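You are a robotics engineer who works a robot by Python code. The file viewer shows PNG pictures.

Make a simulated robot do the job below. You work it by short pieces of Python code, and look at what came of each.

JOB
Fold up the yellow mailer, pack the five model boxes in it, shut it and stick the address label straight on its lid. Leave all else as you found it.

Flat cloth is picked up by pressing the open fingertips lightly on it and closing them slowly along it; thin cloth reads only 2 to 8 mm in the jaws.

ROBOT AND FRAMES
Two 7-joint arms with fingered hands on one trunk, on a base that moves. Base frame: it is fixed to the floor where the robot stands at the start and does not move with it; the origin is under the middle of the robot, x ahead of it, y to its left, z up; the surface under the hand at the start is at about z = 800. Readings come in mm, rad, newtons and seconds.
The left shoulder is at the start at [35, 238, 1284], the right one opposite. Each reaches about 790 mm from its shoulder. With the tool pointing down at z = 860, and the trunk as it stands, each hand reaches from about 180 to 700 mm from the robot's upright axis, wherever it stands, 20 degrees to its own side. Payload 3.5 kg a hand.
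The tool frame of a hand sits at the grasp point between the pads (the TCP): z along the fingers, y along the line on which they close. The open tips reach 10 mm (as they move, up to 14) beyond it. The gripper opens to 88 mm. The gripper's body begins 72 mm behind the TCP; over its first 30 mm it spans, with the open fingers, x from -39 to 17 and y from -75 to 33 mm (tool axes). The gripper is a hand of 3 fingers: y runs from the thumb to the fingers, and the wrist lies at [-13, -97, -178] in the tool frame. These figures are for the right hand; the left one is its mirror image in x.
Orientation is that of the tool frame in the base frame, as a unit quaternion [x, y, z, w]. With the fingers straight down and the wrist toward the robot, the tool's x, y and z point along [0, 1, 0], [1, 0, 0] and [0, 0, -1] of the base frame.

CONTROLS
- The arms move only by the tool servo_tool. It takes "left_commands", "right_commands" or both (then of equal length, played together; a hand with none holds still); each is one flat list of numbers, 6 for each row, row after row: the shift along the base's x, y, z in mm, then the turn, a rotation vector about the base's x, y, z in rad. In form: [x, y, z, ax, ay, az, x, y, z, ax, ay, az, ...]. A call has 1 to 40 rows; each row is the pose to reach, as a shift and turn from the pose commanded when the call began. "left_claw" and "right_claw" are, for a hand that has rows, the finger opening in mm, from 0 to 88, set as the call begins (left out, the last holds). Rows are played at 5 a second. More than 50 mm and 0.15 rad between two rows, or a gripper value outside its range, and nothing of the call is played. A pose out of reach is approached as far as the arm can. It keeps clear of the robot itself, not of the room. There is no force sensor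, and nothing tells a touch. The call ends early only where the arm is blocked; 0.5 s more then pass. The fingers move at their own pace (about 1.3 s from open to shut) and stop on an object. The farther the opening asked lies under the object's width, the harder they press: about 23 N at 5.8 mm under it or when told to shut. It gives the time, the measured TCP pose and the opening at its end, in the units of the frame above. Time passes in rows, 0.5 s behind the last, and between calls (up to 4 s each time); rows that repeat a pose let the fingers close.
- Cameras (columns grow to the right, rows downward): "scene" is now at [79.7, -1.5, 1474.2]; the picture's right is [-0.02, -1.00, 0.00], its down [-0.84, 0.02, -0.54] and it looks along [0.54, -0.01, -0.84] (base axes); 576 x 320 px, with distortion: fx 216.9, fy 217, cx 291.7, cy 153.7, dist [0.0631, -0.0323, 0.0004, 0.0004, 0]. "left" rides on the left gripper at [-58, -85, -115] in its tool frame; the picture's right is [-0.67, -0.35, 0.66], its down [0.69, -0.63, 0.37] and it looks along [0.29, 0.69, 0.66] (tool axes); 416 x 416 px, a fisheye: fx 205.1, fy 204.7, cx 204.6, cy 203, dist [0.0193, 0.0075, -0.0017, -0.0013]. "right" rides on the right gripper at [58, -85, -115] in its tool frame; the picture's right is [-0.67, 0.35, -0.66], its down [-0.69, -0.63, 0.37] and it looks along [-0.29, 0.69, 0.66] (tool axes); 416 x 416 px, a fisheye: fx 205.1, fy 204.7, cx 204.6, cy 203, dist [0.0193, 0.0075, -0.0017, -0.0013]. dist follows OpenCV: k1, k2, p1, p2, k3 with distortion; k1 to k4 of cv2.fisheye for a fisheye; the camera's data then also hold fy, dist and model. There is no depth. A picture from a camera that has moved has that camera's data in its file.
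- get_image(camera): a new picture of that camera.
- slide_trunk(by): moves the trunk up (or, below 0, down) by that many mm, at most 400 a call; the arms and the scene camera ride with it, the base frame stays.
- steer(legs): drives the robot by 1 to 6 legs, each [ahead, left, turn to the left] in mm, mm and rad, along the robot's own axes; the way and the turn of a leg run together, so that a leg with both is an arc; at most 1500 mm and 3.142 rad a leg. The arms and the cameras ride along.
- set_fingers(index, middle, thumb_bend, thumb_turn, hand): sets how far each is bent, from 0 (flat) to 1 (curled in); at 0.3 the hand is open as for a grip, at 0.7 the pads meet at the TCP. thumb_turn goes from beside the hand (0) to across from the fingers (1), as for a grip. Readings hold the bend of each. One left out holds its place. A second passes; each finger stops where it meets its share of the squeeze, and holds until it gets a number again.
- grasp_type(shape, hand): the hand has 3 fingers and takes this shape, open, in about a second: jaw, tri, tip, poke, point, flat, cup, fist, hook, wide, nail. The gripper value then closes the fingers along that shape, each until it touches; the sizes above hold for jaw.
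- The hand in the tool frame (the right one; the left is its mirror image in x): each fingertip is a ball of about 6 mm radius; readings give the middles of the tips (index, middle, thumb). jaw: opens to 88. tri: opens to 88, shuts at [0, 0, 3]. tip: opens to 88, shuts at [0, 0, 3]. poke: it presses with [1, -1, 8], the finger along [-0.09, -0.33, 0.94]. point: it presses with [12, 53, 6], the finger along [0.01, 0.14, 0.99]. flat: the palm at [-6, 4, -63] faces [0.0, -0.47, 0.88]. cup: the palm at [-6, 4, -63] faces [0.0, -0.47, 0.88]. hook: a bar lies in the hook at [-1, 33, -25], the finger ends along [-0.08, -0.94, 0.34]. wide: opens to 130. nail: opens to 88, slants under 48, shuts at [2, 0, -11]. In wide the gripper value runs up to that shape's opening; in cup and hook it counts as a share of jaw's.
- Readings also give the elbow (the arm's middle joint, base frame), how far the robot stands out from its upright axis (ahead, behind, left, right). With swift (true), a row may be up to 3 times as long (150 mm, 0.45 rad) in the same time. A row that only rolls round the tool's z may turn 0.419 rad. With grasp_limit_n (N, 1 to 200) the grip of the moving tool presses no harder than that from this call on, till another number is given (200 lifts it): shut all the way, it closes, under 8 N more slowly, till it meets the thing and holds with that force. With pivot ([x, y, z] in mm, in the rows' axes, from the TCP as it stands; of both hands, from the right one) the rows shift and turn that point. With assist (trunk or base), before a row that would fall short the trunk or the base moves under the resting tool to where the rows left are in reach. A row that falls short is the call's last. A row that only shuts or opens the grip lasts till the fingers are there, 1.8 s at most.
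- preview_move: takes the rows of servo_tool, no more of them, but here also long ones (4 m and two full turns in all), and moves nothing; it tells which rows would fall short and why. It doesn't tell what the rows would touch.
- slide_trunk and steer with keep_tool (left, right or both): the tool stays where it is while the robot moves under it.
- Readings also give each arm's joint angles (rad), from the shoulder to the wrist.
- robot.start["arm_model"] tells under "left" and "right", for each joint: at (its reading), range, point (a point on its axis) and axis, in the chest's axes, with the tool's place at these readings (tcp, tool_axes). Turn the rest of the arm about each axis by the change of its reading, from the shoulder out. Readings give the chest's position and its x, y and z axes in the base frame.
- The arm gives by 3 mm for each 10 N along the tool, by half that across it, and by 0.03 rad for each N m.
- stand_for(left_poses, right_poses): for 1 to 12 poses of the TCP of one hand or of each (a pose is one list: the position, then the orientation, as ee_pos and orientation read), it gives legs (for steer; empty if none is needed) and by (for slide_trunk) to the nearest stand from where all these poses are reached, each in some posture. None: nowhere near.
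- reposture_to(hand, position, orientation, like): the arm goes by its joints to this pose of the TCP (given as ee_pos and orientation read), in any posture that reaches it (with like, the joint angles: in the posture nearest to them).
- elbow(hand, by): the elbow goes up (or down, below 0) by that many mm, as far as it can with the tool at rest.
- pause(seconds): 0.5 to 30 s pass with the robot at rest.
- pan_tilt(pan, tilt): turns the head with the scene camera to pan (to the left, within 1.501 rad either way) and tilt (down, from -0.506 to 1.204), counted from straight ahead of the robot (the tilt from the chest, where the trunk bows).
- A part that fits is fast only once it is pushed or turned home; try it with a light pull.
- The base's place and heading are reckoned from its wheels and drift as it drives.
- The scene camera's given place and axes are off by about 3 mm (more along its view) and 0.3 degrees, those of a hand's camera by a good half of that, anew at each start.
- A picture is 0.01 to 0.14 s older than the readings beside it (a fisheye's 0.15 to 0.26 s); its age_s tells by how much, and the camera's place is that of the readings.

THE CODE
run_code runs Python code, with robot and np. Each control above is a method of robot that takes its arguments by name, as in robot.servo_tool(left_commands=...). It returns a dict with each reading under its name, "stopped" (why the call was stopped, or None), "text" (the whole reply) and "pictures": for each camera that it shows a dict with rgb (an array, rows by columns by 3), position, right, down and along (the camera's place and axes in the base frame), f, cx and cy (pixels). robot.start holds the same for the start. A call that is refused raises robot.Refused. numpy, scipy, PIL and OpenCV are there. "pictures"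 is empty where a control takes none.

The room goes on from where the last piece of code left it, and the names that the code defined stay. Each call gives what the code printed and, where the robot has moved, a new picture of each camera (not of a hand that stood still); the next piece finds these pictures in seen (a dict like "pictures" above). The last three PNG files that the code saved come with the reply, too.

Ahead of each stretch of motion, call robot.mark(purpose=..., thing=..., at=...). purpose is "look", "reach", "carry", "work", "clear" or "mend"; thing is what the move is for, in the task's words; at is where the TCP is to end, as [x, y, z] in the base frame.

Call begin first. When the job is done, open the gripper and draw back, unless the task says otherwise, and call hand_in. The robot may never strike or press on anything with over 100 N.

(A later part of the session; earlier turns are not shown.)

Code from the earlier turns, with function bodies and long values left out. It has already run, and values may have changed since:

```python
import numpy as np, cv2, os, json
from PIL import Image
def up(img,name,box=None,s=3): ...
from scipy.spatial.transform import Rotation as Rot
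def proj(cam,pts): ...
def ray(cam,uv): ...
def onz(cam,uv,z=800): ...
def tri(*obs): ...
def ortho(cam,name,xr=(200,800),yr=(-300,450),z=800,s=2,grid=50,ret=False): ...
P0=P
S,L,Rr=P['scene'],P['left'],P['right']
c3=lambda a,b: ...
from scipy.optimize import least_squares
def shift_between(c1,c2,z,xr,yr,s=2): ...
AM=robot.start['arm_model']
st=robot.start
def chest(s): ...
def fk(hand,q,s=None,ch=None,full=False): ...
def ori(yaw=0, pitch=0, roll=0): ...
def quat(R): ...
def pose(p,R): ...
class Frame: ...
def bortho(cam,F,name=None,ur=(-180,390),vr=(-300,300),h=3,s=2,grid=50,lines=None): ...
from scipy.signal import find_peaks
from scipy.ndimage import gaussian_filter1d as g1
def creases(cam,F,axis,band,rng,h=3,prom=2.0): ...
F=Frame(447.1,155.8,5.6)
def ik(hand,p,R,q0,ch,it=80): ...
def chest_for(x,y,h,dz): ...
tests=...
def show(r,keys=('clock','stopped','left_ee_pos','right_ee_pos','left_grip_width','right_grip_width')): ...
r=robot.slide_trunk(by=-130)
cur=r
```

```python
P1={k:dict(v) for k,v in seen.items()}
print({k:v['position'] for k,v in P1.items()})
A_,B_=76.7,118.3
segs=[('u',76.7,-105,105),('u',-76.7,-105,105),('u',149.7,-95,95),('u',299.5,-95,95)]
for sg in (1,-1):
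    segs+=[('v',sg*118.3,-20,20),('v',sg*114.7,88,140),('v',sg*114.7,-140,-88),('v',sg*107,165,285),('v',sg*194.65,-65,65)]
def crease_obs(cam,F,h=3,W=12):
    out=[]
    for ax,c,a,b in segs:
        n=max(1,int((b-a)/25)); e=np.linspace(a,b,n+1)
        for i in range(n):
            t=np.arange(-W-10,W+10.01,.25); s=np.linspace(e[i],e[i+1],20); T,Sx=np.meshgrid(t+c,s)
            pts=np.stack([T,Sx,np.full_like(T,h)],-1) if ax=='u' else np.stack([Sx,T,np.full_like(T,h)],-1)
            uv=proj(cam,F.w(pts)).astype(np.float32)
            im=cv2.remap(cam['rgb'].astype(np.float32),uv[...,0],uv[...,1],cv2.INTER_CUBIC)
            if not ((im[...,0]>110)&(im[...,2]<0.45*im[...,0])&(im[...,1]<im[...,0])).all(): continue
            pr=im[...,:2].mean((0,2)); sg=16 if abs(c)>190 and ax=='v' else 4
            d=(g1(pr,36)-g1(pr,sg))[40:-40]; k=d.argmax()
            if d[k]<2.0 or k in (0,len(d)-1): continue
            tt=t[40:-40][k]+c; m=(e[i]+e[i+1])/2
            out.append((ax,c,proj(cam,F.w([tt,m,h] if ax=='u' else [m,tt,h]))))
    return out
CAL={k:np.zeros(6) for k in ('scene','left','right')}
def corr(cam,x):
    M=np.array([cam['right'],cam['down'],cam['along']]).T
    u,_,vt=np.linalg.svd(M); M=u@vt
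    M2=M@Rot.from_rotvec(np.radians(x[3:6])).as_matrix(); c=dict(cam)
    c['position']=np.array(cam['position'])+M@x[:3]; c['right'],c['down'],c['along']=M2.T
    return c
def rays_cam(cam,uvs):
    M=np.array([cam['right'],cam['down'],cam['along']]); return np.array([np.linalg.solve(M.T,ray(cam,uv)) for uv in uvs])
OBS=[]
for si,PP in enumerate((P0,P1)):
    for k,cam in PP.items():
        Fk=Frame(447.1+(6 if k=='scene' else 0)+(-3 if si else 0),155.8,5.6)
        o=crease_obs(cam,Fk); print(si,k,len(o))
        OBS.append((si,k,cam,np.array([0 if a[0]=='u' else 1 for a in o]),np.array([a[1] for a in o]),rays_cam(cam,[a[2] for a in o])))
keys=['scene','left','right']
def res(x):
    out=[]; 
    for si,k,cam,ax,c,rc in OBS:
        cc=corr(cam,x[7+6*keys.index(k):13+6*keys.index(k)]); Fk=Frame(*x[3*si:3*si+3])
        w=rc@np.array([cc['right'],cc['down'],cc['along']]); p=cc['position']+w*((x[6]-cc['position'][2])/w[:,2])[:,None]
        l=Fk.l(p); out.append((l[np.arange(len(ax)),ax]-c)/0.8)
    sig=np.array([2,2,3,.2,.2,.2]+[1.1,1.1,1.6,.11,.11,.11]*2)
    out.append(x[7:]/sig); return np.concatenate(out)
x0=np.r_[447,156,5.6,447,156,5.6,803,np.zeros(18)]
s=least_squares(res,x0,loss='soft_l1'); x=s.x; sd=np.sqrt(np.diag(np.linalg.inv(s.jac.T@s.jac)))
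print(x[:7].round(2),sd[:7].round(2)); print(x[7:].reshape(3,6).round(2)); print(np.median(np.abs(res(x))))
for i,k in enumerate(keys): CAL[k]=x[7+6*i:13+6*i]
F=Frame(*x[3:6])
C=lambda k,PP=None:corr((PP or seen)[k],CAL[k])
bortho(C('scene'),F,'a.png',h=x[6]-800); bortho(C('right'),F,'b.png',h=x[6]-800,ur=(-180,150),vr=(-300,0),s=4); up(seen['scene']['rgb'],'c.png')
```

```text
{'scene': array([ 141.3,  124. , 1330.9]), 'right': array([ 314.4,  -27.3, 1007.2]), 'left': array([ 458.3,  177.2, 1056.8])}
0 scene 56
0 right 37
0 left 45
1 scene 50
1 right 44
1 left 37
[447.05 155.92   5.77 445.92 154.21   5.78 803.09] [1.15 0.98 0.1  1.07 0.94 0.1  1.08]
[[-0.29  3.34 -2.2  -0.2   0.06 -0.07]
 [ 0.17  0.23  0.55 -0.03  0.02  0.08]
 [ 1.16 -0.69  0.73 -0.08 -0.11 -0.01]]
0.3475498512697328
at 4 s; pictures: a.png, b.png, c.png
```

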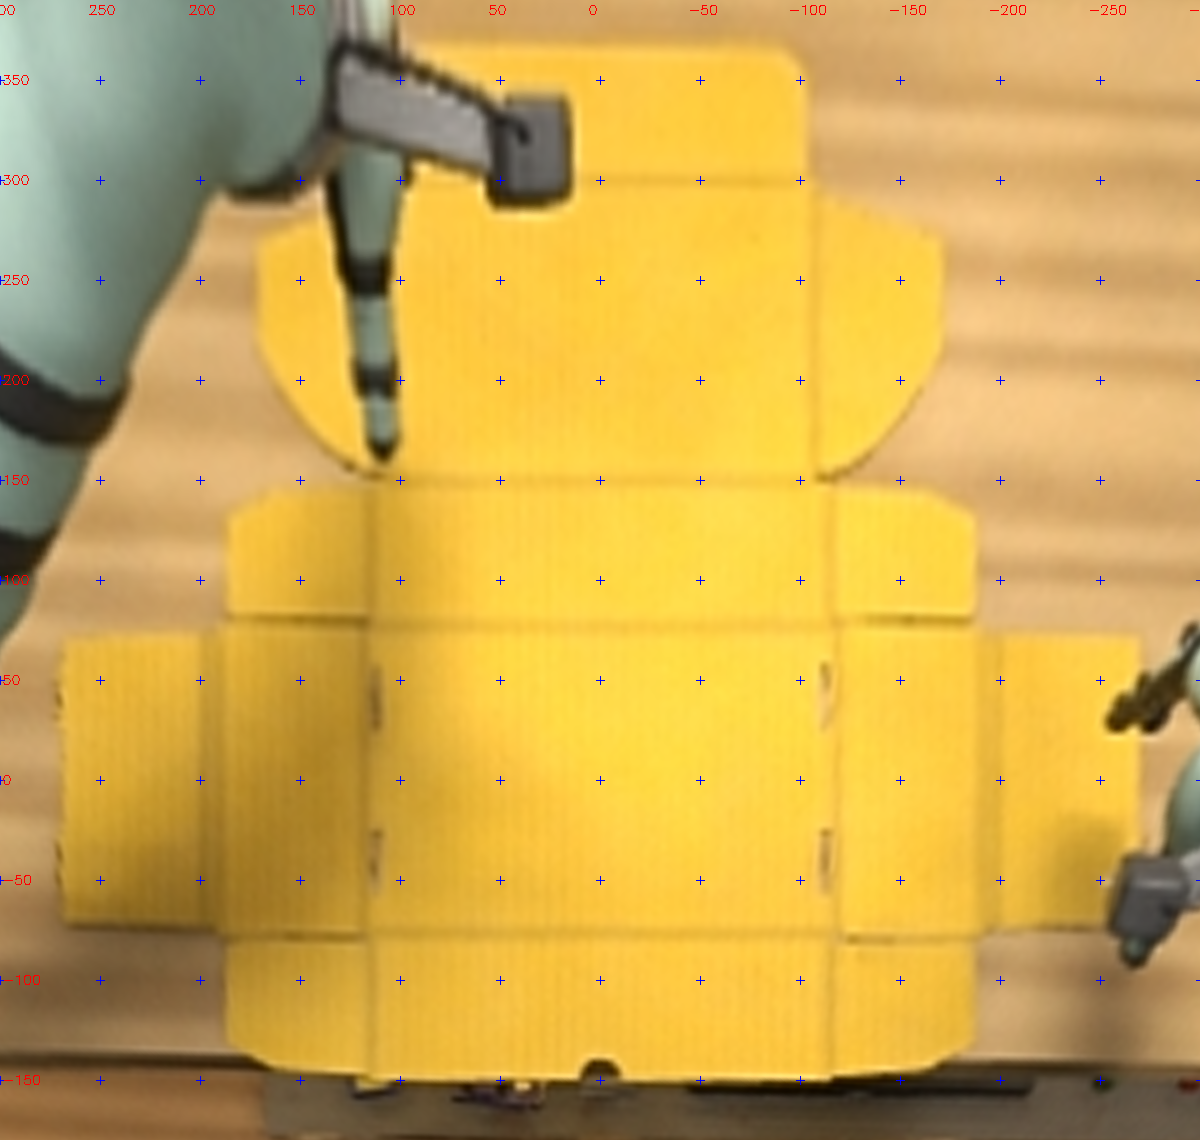

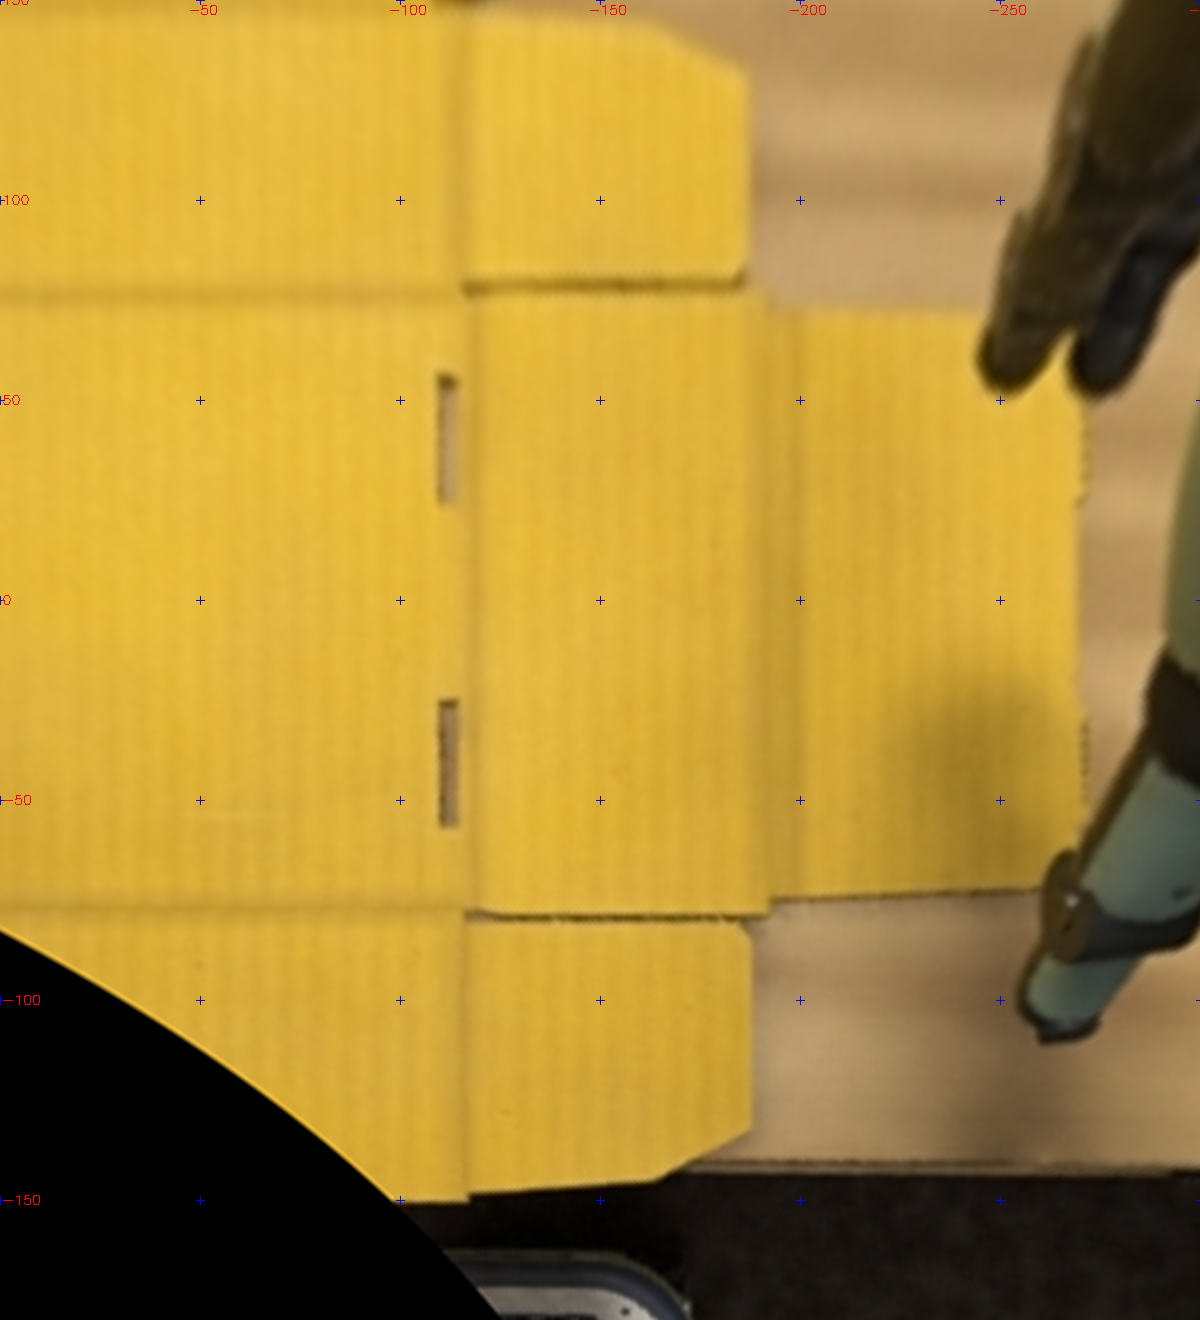

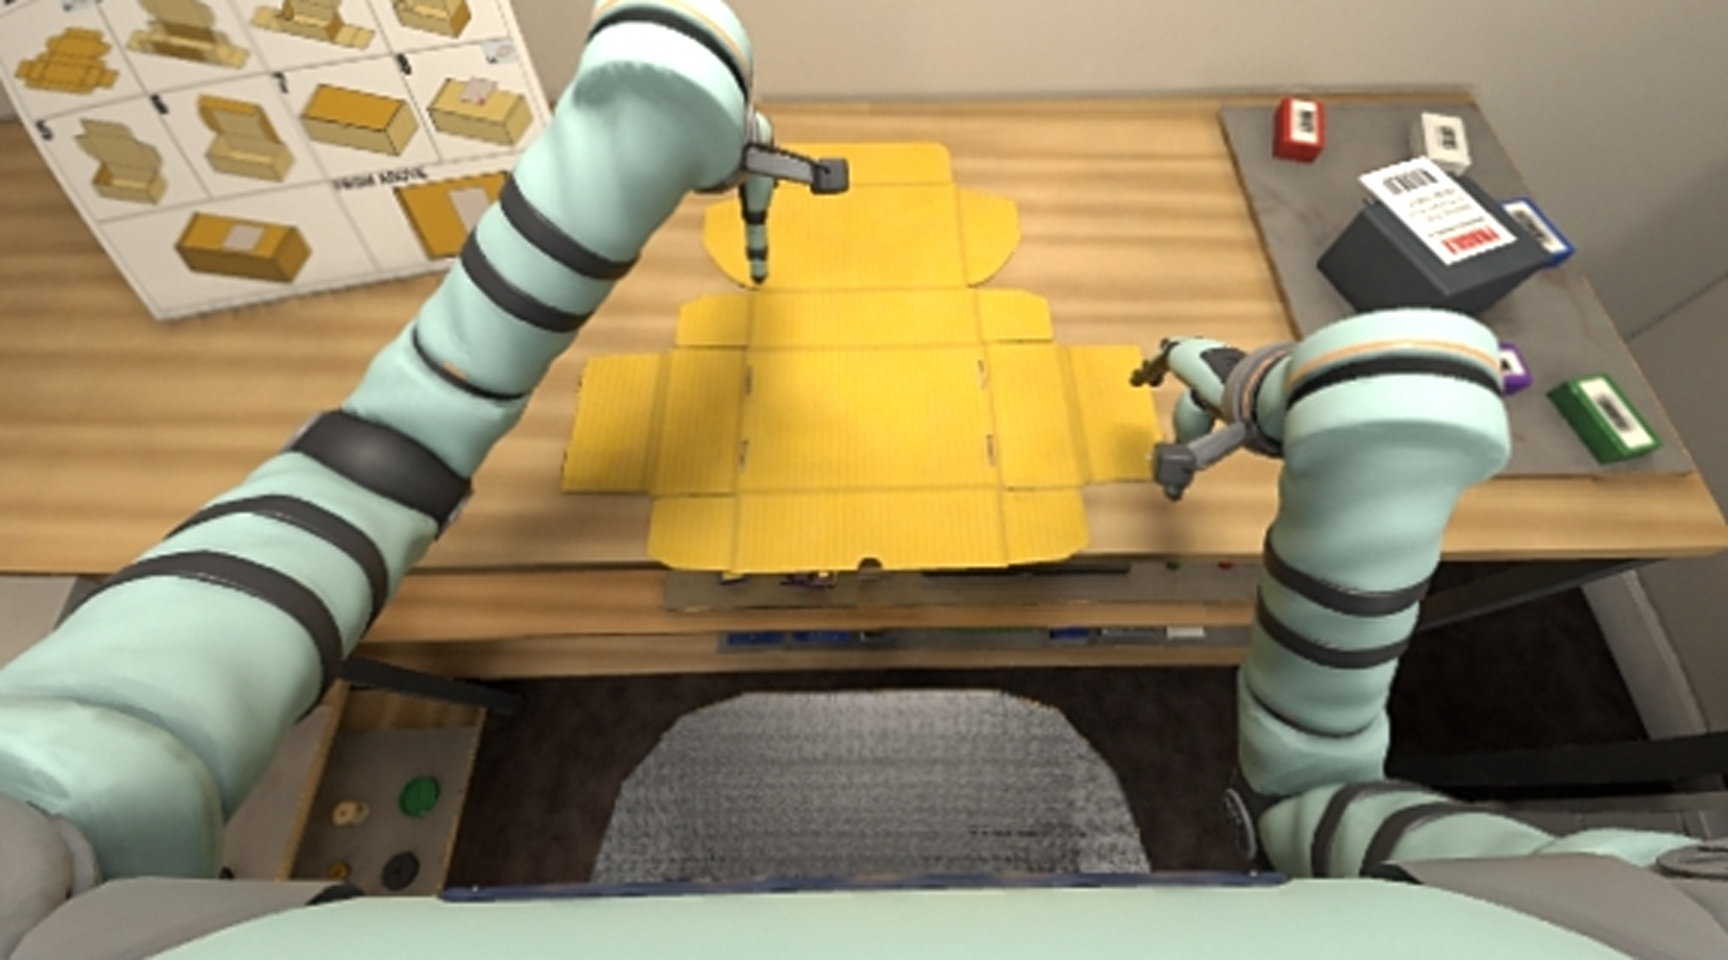

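```python
from scipy.spatial.transform import Slerp
from scipy.interpolate import CubicSpline, PchipInterpolator
def meas(r,h): return np.array(r[h+'_ee_pos'],float),Rot.from_quat(r[h+'_orientation']).as_matrix()
CMD={h:meas(cur,h) for h in ('left','right')}
def ang(R1,R2): return Rot.from_matrix(R1@R2.T).magnitude()
def path(h,wps,step=35,astep=0.13,n=None,smooth=True,ease=True,start=None):
    """dense poses from the commanded pose through world waypoints [(p,R),..]"""
    W=[start or CMD[h]]+[(np.array(p,float),R) for p,R in wps]
    d=[max(np.linalg.norm(b[0]-a[0])/step,ang(b[1],a[1])/astep,1e-3) for a,b in zip(W,W[1:])]
    t=np.r_[0,np.cumsum(d)]; Pp=np.array([w[0] for w in W])
    f=PchipInterpolator(t,Pp) if smooth and len(W)>2 else (lambda s:np.array([np.interp(s,t,Pp[:,i]) for i in range(3)]).T)
    sl=Slerp(t,Rot.from_matrix([w[1] for w in W]))
    N=n or int(np.ceil(t[-1]))+(1 if ease and t[-1]>2 else 0)
    while True:
        s=np.arange(1,N+1)/N
        if ease and N>3:
            v=np.ones(N); v[0]=v[-1]=.5; s=np.cumsum(v)/v.sum()
        s=np.clip(s*t[-1],0,t[-1]); out=list(zip(f(s),sl(s).as_matrix()))
        Q=[W[0]]+out
        if all(np.linalg.norm(b[0]-a[0])<49 and ang(a[1],b[1])<.148 for a,b in zip(Q,Q[1:])): return out
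        N+=1
def rows(h,poses):
    p0,R0_=CMD[h]; return [float(v) for p,R in poses for v in np.r_[p-p0,Rot.from_matrix(R@R0_.T).as_rotvec()]]
def both(lw,rw,**k):
    n=max(len(path('left',lw,**k)),len(path('right',rw,**k)))
    return path('left',lw,n=n,**k),path('right',rw,n=n,**k)
def pad(l,r):
    if l and r:
        n=max(len(l),len(r)); l=l+[l[-1]]*(n-len(l)); r=r+[r[-1]]*(n-len(r))
    return l,r
def pv(l=None,r=None):
    l,r=pad(l,r); k={}
    if l: k['left_commands']=rows('left',l)
    if r: k['right_commands']=rows('right',r)
    t=robot.preview_move(**k)['text']; print('preview:',t); return t
def go(l=None,r=None,lc=None,rc=None,**k):
    global cur
    l,r=pad(l,r)
    if l: k['left_commands']=rows('left',l)
    if r: k['right_commands']=rows('right',r)
    if lc is not None: k['left_claw']=lc
    if rc is not None: k['right_claw']=rc
    cur=robot.servo_tool(**k)
    for h,ps in (('left',l),('right',r)):
        if ps: CMD[h]=ps[-1]
    if cur['stopped']: print('STOPPED',cur['text'])
    rep(); return cur
def rep():
    for h in ('left','right'):
        p,R=meas(cur,h); tips=[F.l(p+R@np.array(t)).round(1).tolist() for t in cur[h+'_fingertips']]
        print(h,'t',cur['clock'],'tcp',F.l(p).round(1),'err',(F.R.T@(p-CMD[h][0])).round(1),'rot',(F.R.T@Rot.from_matrix(R@CMD[h][1].T).as_rotvec()).round(3),'w',cur[h+'_grip_width'],'tips',tips,'elbow',cur[h+'_elbow'])
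def B(u,v,z,yaw=0,pitch=0,roll=0): return (F.w([u,v,z]),F.ori(yaw,pitch,roll))
def T(tip,u,v,z,yaw=0,pitch=0,roll=0):
    R=F.ori(yaw,pitch,roll); return (F.w([u,v,z])-R@np.array(tip,float),R)
rep()
l,r=both([B(15,62,40,-75,0)],[B(-135,-70,50,40,20)])
pv(l,r)
pv(l+[B(15,62,12,-75,0)],r+[B(-140,-60,0,40,20),B(-100,-60,60,40,20),B(-30,-50,65,40,20)])
```

```text
left t 3.9 tcp [ 97.8  79.7 143.6] err [0. 0. 0.] rot [0. 0. 0.] w 87.6 tips [[146.7, 73.9, 141.2], [147.5, 88.4, 141.2], [47.0, 79.9, 142.4]] elbow [282.9, 435.8, 965.4]
right t 3.9 tcp [ -70.1 -225.4   88.8] err [0. 0. 0.] rot [0. 0. 0.] w 87.6 tips [[-20.4, -220.7, 84.4], [-19.6, -234.6, 83.3], [-119.8, -224.9, 90.3]] elbow [143.1, -157.7, 847.5]
preview: right hand would fall short: row 1, 2, 3, 4, 5, 6, 7, 8, 9, 10, 11, 12 (row 1: joint 4 at its end (1 is at the shoulder); short by 5.0 mm and 0.017 rad; the last pose is in reach with the trunk moved by 50.0 mm; with assist the robot looks for a place from which the rows are in reach)
left fingertips at the last pose, as now bent (base frame): [[468.0, 171.0, 836.0], [481.0, 175.0, 835.0], [437.0, 265.0, 836.0]]
right fingertips at the last pose, as now bent (base frame): [[348.0, 109.0, 865.0], [359.0, 101.0, 864.0], [287.0, 39.0, 832.0]]
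preview: right hand would fall short: row 1, 2, 3, 4, 5, 6, 7, 8, 9, 10, 11, 12, 13, 14 (row 1: joint 4 at its end (1 is at the shoulder); short by 5.0 mm and 0.017 rad; another posture of the arm reaches the last pose; with assist the robot looks for a place from which the rows are in reach)
left fingertips at the last pose, as now bent (base frame): [[468.0, 171.0, 808.0], [481.0, 175.0, 807.0], [437.0, 265.0, 808.0]]
right fingertips at the last pose, as now bent (base frame): [[451.0, 140.0, 880.0], [462.0, 131.0, 879.0], [389.0, 69.0, 847.0]]
at 4 s; pictures: scene
```

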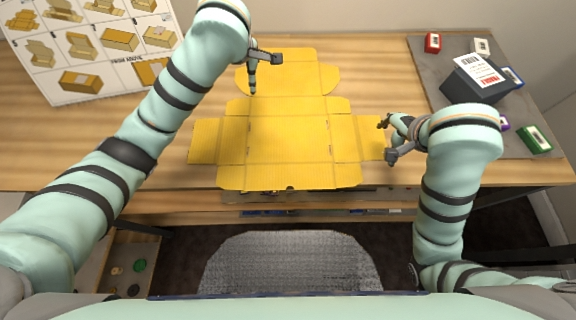

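```python
def chk(h,poses,q=None,verbose=False):
    q=np.array(cur[h+'_joint angles']) if q is None else q; ch=chest(cur); E=[];Q=[];PT=[]
    for p,R in poses:
        q,e,pts=ik(h,p,R,q,ch); E.append(e); Q.append(q); PT.append([F.l(a) for a in pts])
    return np.array(E),np.array(Q),np.array(PT)
th=[0,-28,-3]
def front_arc(tip,v,yaw,pitch,roll=0,a1=110,r=63,off=8):
    out=[]
    for a in np.arange(0,a1+1,10):
        c,s_=np.cos(np.radians(a)),np.sin(np.radians(a))
        out.append(T(tip,-A_-r*c-off*s_,v,1.5+r*s_-off*c,yaw,pitch,roll))
    return out
for v in (-60,-30):
  for yaw in (45,60,75):
    for pitch in (25,35,45):
        ps=path('right',[T(th,-165,v-10,10,yaw,pitch)]); n=len(ps); ps+=front_arc(th,v,yaw,pitch)
        E,Q,PT=chk('right',ps); print(v,yaw,pitch,'approach err',E[:n].max().round(1),'arc err',E[n:].max().round(1),'j4max',Q[n:,3].max().round(2),'j6',Q[n:,5].min().round(2),'wrist',PT[n+3,5].round(0),'elbow',PT[n+3,3].round(0))
```

```text
-60 45 25 approach err 23.8 arc err 0.3 j4max 2.42 j6 -1.7 wrist [-223. -165.  155.] elbow [-497. -125.   81.]
-60 45 35 approach err 27.7 arc err 0.3 j4max 2.4 j6 -1.47 wrist [-237. -180.  130.] elbow [-518. -145.   82.]
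-60 45 45 approach err 30.7 arc err 0.3 j4max 2.35 j6 -1.25 wrist [-248. -191.  101.] elbow [-533. -161.   85.]
-60 60 25 approach err 20.8 arc err 0.3 j4max 2.36 j6 -1.96 wrist [-193. -184.  155.] elbow [-462. -139.   64.]
-60 60 35 approach err 24.3 arc err 0.3 j4max 2.34 j6 -1.71 wrist [-203. -202.  130.] elbow [-479. -159.   63.]
-60 60 45 approach err 26.8 arc err 0.3 j4max 2.28 j6 -1.4 wrist [-211. -216.  101.] elbow [-495. -205.   59.]
-60 75 25 approach err 17.5 arc err 0.3 j4max 2.28 j6 -1.99 wrist [-159. -195.  155.] elbow [-423. -200.   43.]
-60 75 35 approach err 20.1 arc err 0.3 j4max 2.24 j6 -1.67 wrist [-164. -215.  130.] elbow [-436. -245.   42.]
-60 75 45 approach err 21.7 arc err 0.3 j4max 2.18 j6 -1.46 wrist [-168. -230.  101.] elbow [-447. -268.   45.]
-30 45 25 approach err 60.3 arc err 0.3 j4max 2.38 j6 -1.61 wrist [-223. -135.  155.] elbow [-499. -141.   75.]
-30 45 35 approach err 26.8 arc err 0.3 j4max 2.37 j6 -1.39 wrist [-237. -150.  130.] elbow [-520. -148.   82.]
-30 45 45 approach err 29.9 arc err 0.3 j4max 2.33 j6 -1.14 wrist [-248. -161.  101.] elbow [-535. -173.   82.]
-30 60 25 approach err 20.1 arc err 0.3 j4max 2.33 j6 -1.86 wrist [-193. -154.  155.] elbow [-465. -145.   63.]
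-30 60 35 approach err 24.0 arc err 0.3 j4max 2.31 j6 -1.67 wrist [-203. -172.  130.] elbow [-482. -147.   68.]
-30 60 45 approach err 26.9 arc err 0.3 j4max 2.26 j6 -1.5 wrist [-211. -186.  101.] elbow [-495. -155.   69.]
-30 75 25 approach err 17.4 arc err 0.3 j4max 2.25 j6 -2.11 wrist [-159. -165.  155.] elbow [-427. -144.   56.]
-30 75 35 approach err 20.4 arc err 0.3 j4max 2.22 j6 -1.8 wrist [-164. -185.  130.] elbow [-439. -188.   47.]
-30 75 45 approach err 22.2 arc err 0.3 j4max 2.17 j6 -1.59 wrist [-168. -200.  101.] elbow [-449. -214.   45.]
at 4 s; pictures: none, as the robot has not moved
```

```python
l,r=both([B(15,66,22,-75,0)],[B(-55,-185,58,28,3),B(-95,-110,40,55,20),T(th,-168,-62,12,60,30)])
t=pv(l,r)
if 'short' not in t:
    robot.mark(purpose='reach',thing='yellow mailer (front wall)',at=r[-1][0].tolist())
    cur=robot.grasp_type(shape='nail',hand='right'); print(cur['right_fingertips'],cur['right_bend'],cur['right_grip_width'])
    go(l,r,lc=20,rc=45)
    print(cur['right_fingertips'],cur['right_bend'],cur['left_fingertips'],cur['right_joint angles'])
    for k,n in (('scene','a.png'),('right','b.png'),('left','c.png')): up(cur['pictures'][k]['rgb'],n) if k in cur['pictures'] else None
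```

```text
preview: every row is in reach
left fingertips at the last pose, as now bent (base frame): [[468.0, 175.0, 818.0], [481.0, 179.0, 817.0], [437.0, 269.0, 818.0]]
right fingertips at the last pose, as now bent (base frame): [[310.0, 142.0, 846.0], [323.0, 138.0, 846.0], [279.0, 61.0, 798.0]]
[[0.1, 49.4, 1.8], [-8.2, -3.1, -38.2], [0.0, -49.7, 0.5]] [0.31, 0.92, 0.3, 0.97] 87.7
left t 8.4 tcp [14.8 67.6 19.8] err [-0.2  1.6 -2.2] rot [0.004 0.    0.005] w 21.0 tips [[14.0, 52.2, 16.7], [28.2, 54.0, 16.8], [10.9, 83.0, 17.9]] elbow [215.7, 497.2, 931.6]
right t 8.4 tcp [-155.1  -40.6   22.7] err [ 0.  -0.9 -0.7] rot [-0.001  0.002 -0.003] w 44.8 tips [[-145.1, -24.4, 46.4], [-159.6, -64.1, 55.2], [-170.5, -67.0, 17.9]] elbow [-17.0, -186.5, 857.3]
[[-0.5, 28.3, -11.1], [-7.9, -3.4, -39.5], [0.0, -28.9, -11.1]] [0.56, 0.93, 0.38, 1.0] [[-4.8, 14.7, 3.0], [9.4, 16.7, 2.9], [0.3, -15.8, 2.0]] [-0.279, 0.222, -0.367, 2.393, 1.152, -1.178, -0.459]
at 8 s; pictures: scene, right, left
```

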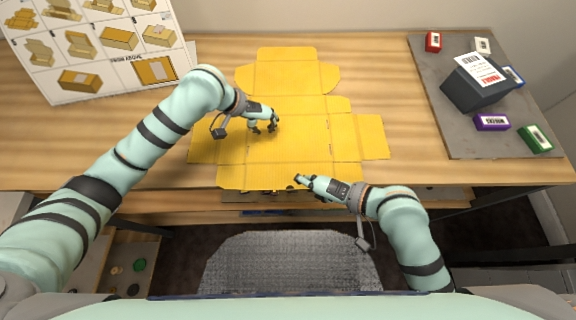

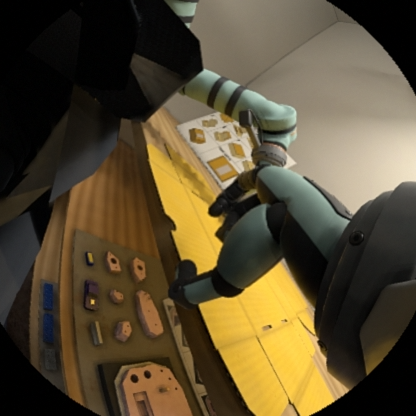

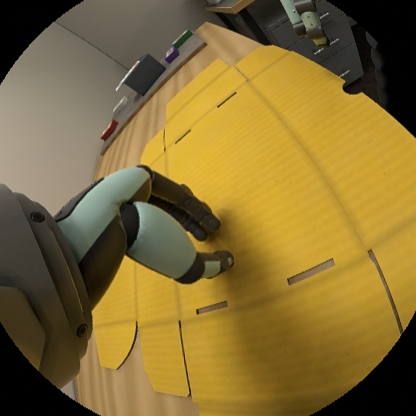

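```python
print(cur['pictures'].keys())
up(seen['right']['rgb'],'a.png',box=(130,150,300,340),s=7)
up(seen['left']['rgb'],'b.png',box=(260,0,380,110),s=9)
up(seen['scene']['rgb'],'c.png',box=(180,60,440,260),s=6)
print(cur['left_joint angles'])
```

```text
dict_keys([])
[0.689, 0.56, -0.576, 1.817, 1.513, -1.543, 0.028]
at 8 s; pictures: a.png, b.png, c.png
```

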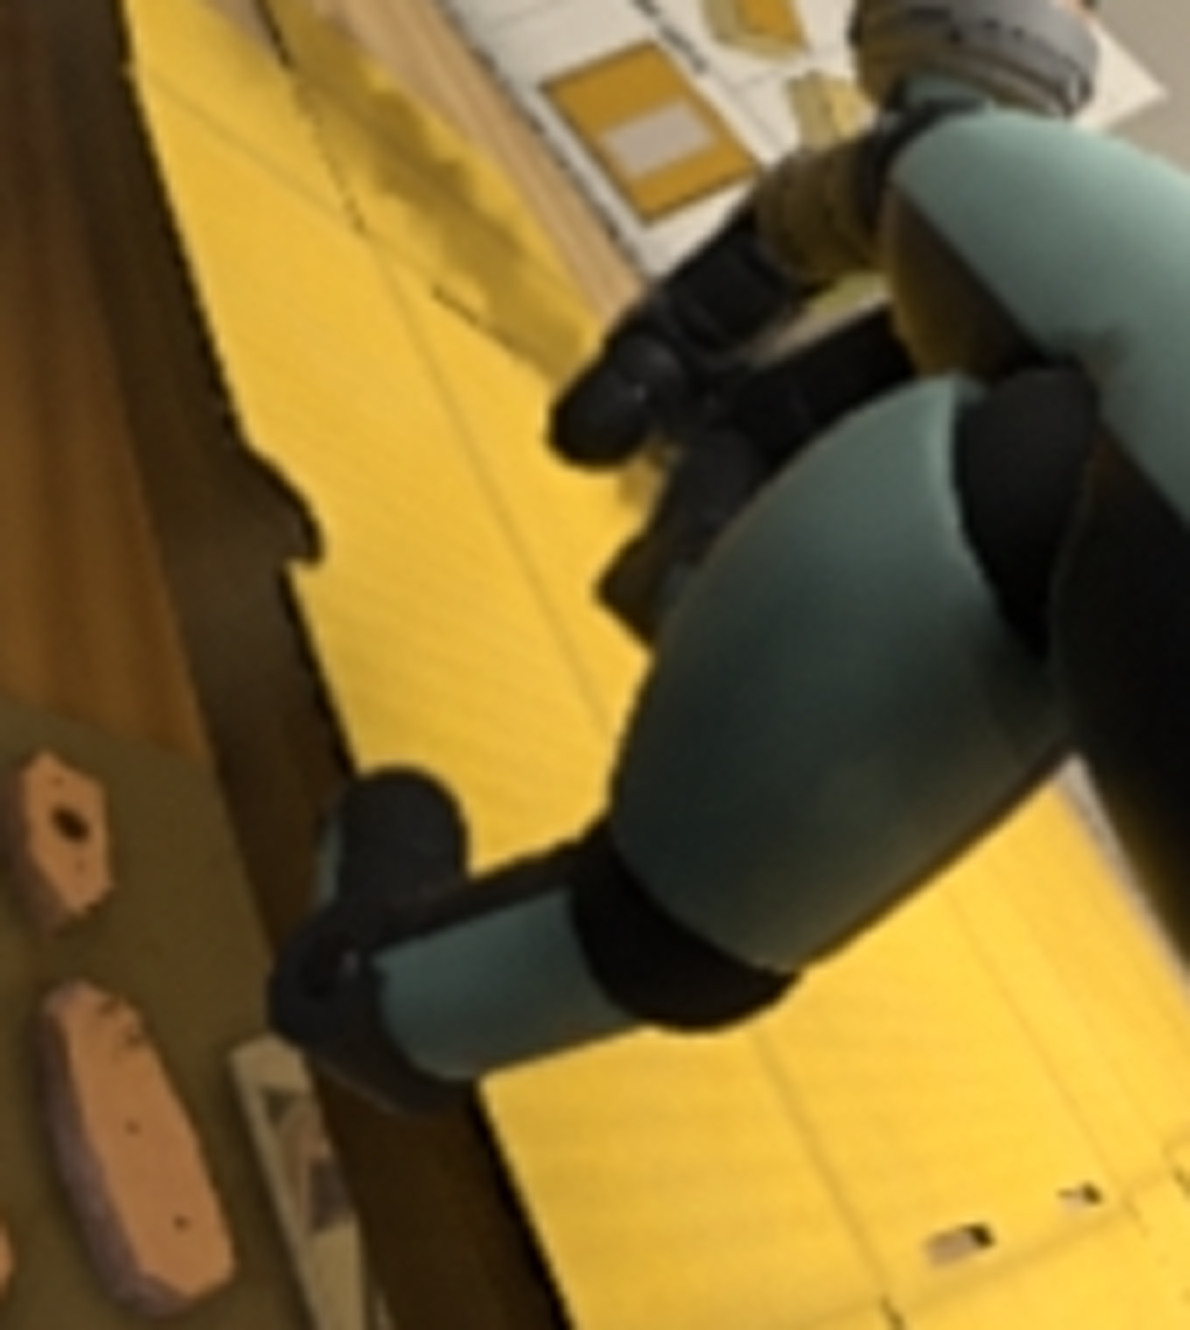

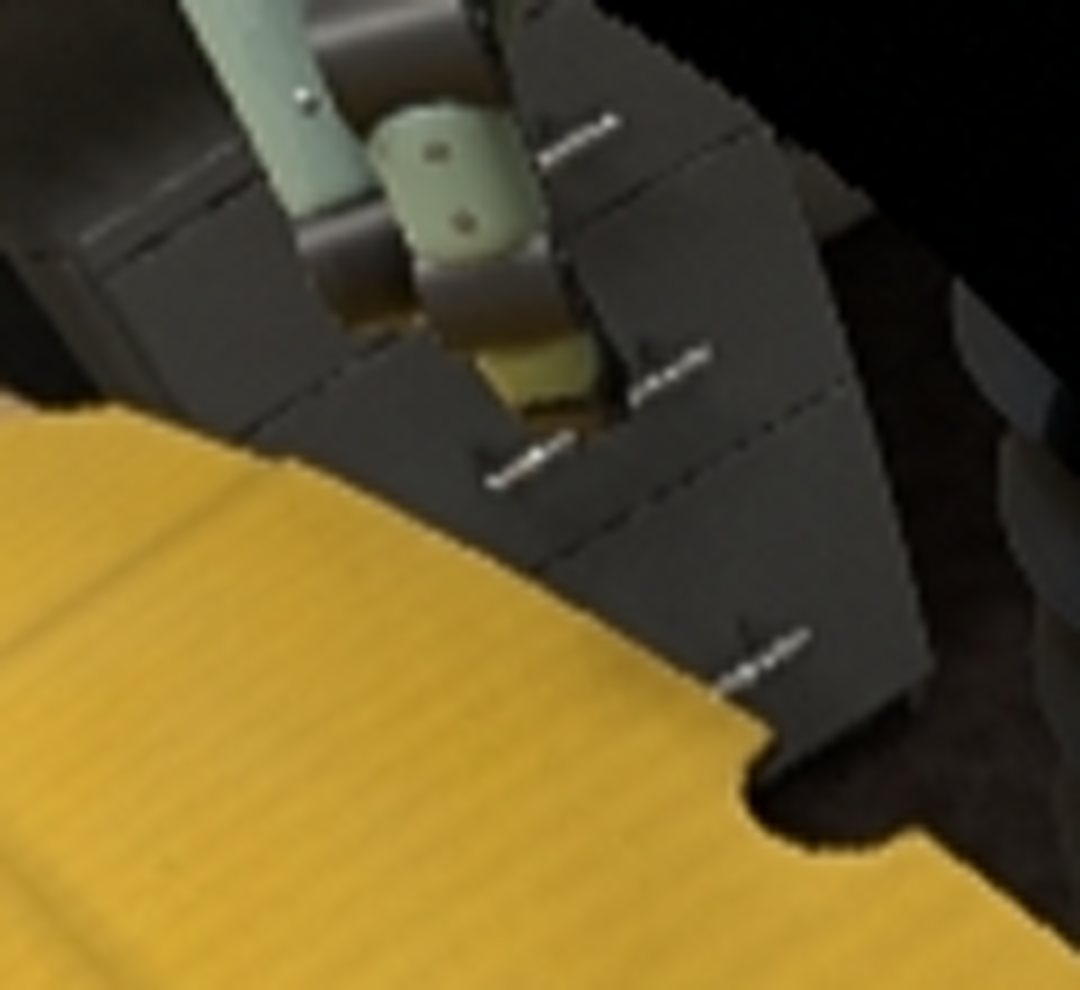

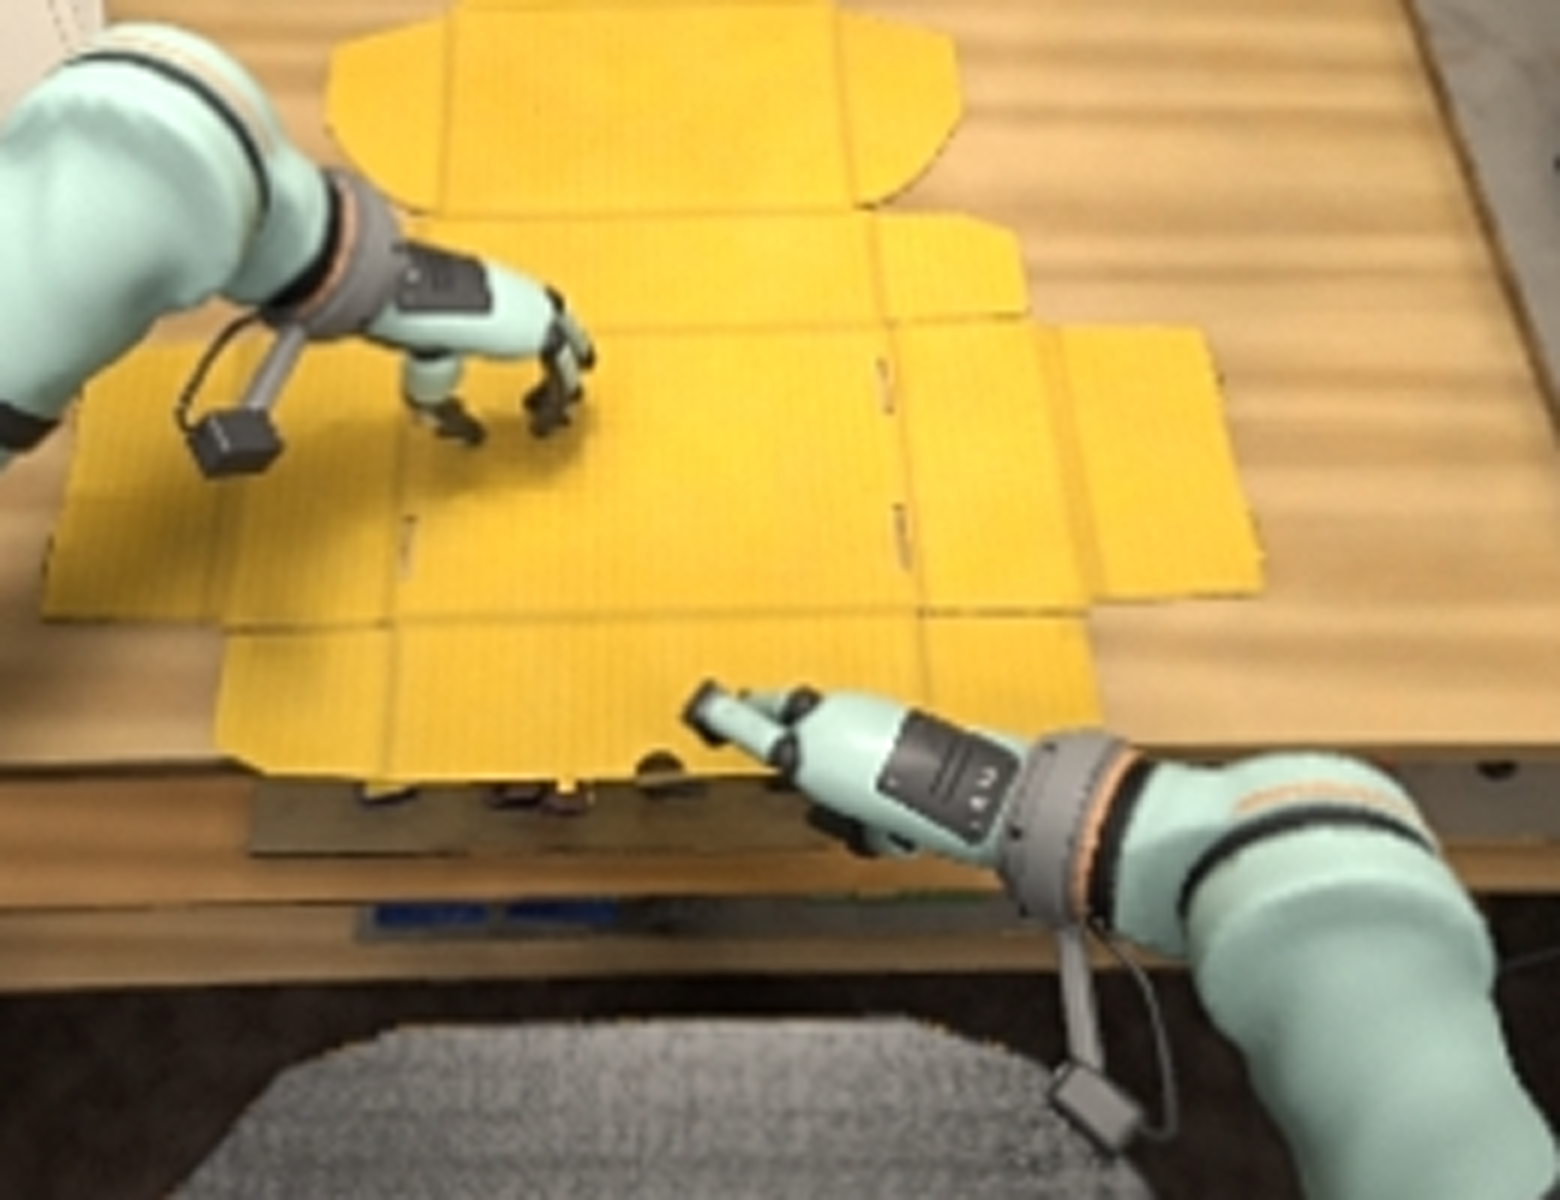

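```python
def sync(*hs):
    for h in hs: CMD[h]=meas(cur,h)
sync('left','right')
th=[0,-28.9,-11.1]
def fpt(a,r,off=8.):
    c,s_=np.cos(np.radians(a)),np.sin(np.radians(a)); return (-A_-r*c-off*s_,1.5+r*s_-off*c)
l=path('left',[B(15,66,9,-75,0)],n=4)
r=path('right',[T(th,-164,-66,-3,54,30),T(th,-156,-64,-9,52,30),T(th,-147.5,-62,-8,50,30)],n=5,ease=False)
arc=[]
for a,rr in ((5,70),(12,67),(22,64),(34,62),(48,60),(62,60),(76,60),(90,60),(102,60),(112,60)):
    u,z=fpt(a,rr); arc.append(T(th,u,-62,z,50,30))
t=pv(l,r+arc)
if 'short' not in t:
    robot.mark(purpose='reach',thing='yellow mailer (front wall)',at=r[-1][0].tolist())
    go(l,r)
    print(cur['left_fingertips'],cur['left_bend'])
    pc=robot.get_image(camera='right')['pictures']['right']; up(pc['rgb'],'a.png',box=(130,150,300,340),s=6)
```

```text
preview: every row is in reach
left fingertips at the last pose, as now bent (base frame): [[456.0, 205.0, 806.0], [469.0, 209.0, 806.0], [450.0, 236.0, 807.0]]
right fingertips at the last pose, as now bent (base frame): [[419.0, 129.0, 889.0], [403.0, 91.0, 899.0], [392.0, 88.0, 861.0]]
left t 9.8 tcp [16.  65.2 12.9] err [ 1.  -0.8  3.9] rot [-0.004  0.004 -0.005] w 20.5 tips [[15.4, 48.7, 9.9], [29.4, 51.4, 10.0], [11.7, 82.7, 9.9]] elbow [218.3, 494.3, 926.1]
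right t 9.8 tcp [-128.4  -36.3   -2.2] err [-0.6  2.3  1. ] rot [0.001 0.005 0.006] w 44.8 tips [[-115.8, -22.0, 21.5], [-136.7, -58.8, 30.3], [-148.0, -59.8, -7.0]] elbow [-14.5, -172.8, 860.2]
[[-4.8, 15.8, 3.1], [9.4, 16.7, 2.9], [0.3, -18.0, 2.9]] [0.61, 0.61, 0.61, 1.0]
at 10 s; pictures: scene, right, left, a.png
```

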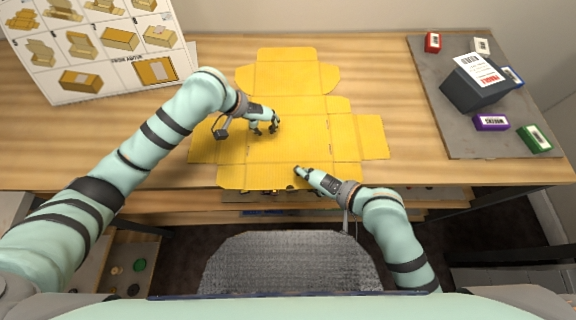

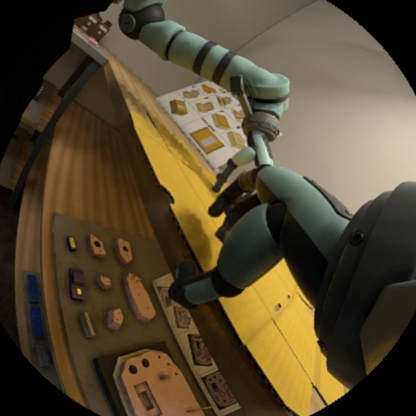

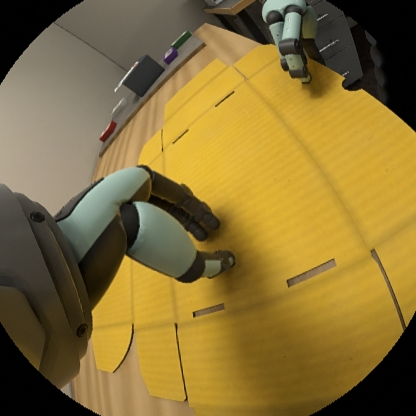

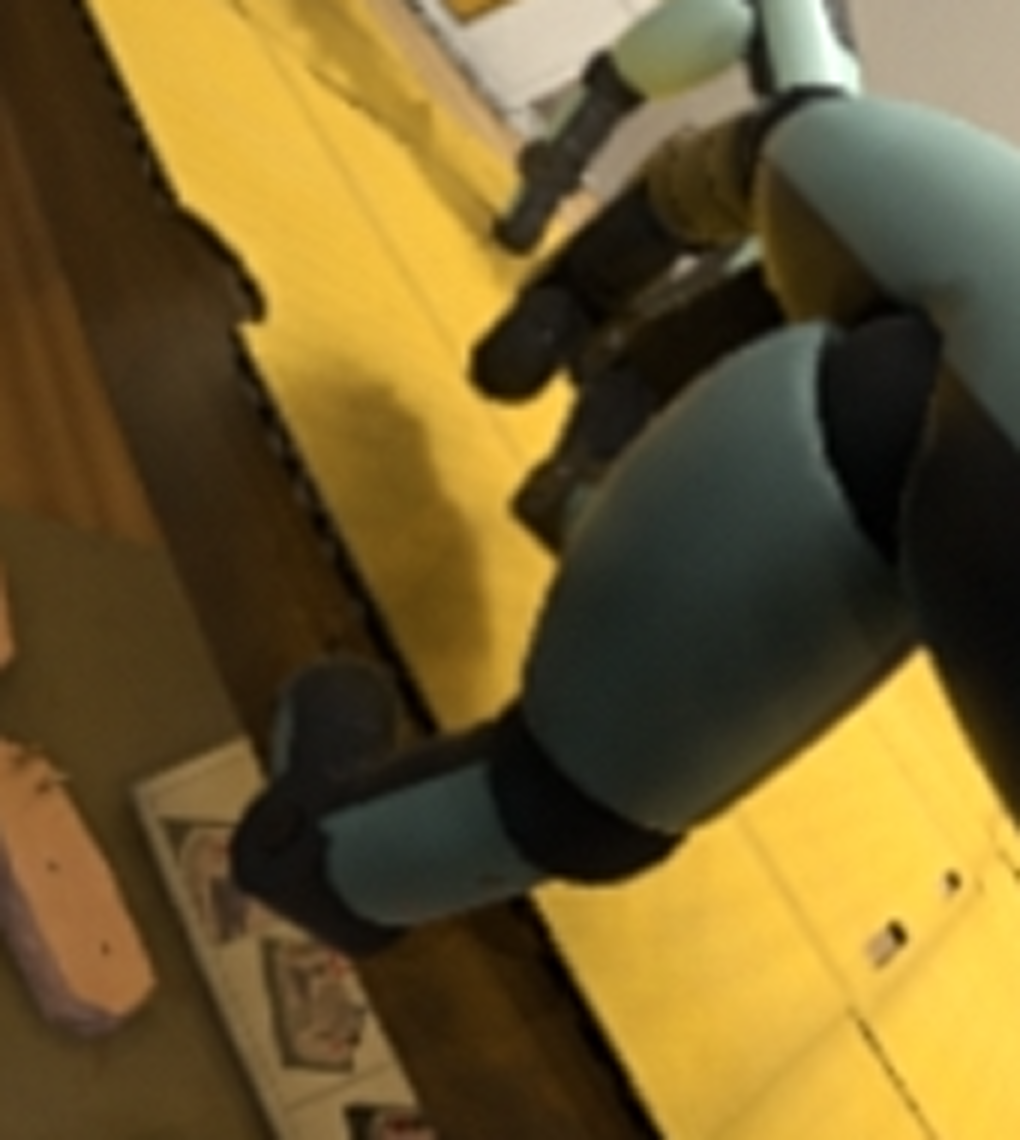

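```python
robot.mark(purpose='work',thing='yellow mailer (front wall)',at=arc[-1][0].tolist())
go(None,arc)
pa={k:robot.get_image(camera=k)['pictures'][k] for k in ('scene','left')}
up(pa['scene']['rgb'],'a.png',box=(180,60,440,260),s=5); up(pa['left']['rgb'],'b.png',s=2)
robot.mark(purpose='clear',thing='yellow mailer (front wall)',at=T(th,-112,-75,88,55,25)[0].tolist())
r=path('right',[T(th,-85,-64,68,50,30),T(th,-112,-75,88,55,25)],step=20)
go(None,r)
```

```text
left t 12.2 tcp [15.8 65.1 12.4] err [ 0.8 -0.9  3.4] rot [-0.006 -0.    -0.003] w 19.7 tips [[14.4, 48.4, 9.6], [29.2, 51.4, 9.6], [14.7, 81.6, 10.4]] elbow [218.3, 494.3, 926.1]
right t 12.2 tcp [-41.3 -37.7  66. ] err [0.7 0.8 1. ] rot [0.    0.004 0.004] w 44.5 tips [[-28.7, -23.5, 89.7], [-49.7, -60.2, 98.5], [-59.7, -60.4, 62.0]] elbow [111.0, -183.0, 842.0]
left t 13.5 tcp [15.9 65.2 12.4] err [ 0.9 -0.8  3.4] rot [-0.006 -0.    -0.005] w 20.9 tips [[15.4, 48.1, 9.7], [29.3, 51.4, 9.6], [11.9, 81.8, 10.2]] elbow [217.0, 496.9, 927.3]
right t 13.5 tcp [-92.3 -48.1  89.6] err [ 2.   1.7 -0.6] rot [0.001 0.    0.003] w 44.7 tips [[-79.9, -31.2, 111.6], [-97.1, -68.8, 123.9], [-110.4, -73.9, 87.4]] elbow [109.9, -208.8, 851.8]
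at 13 s; pictures: scene, right, a.png, b.png
```

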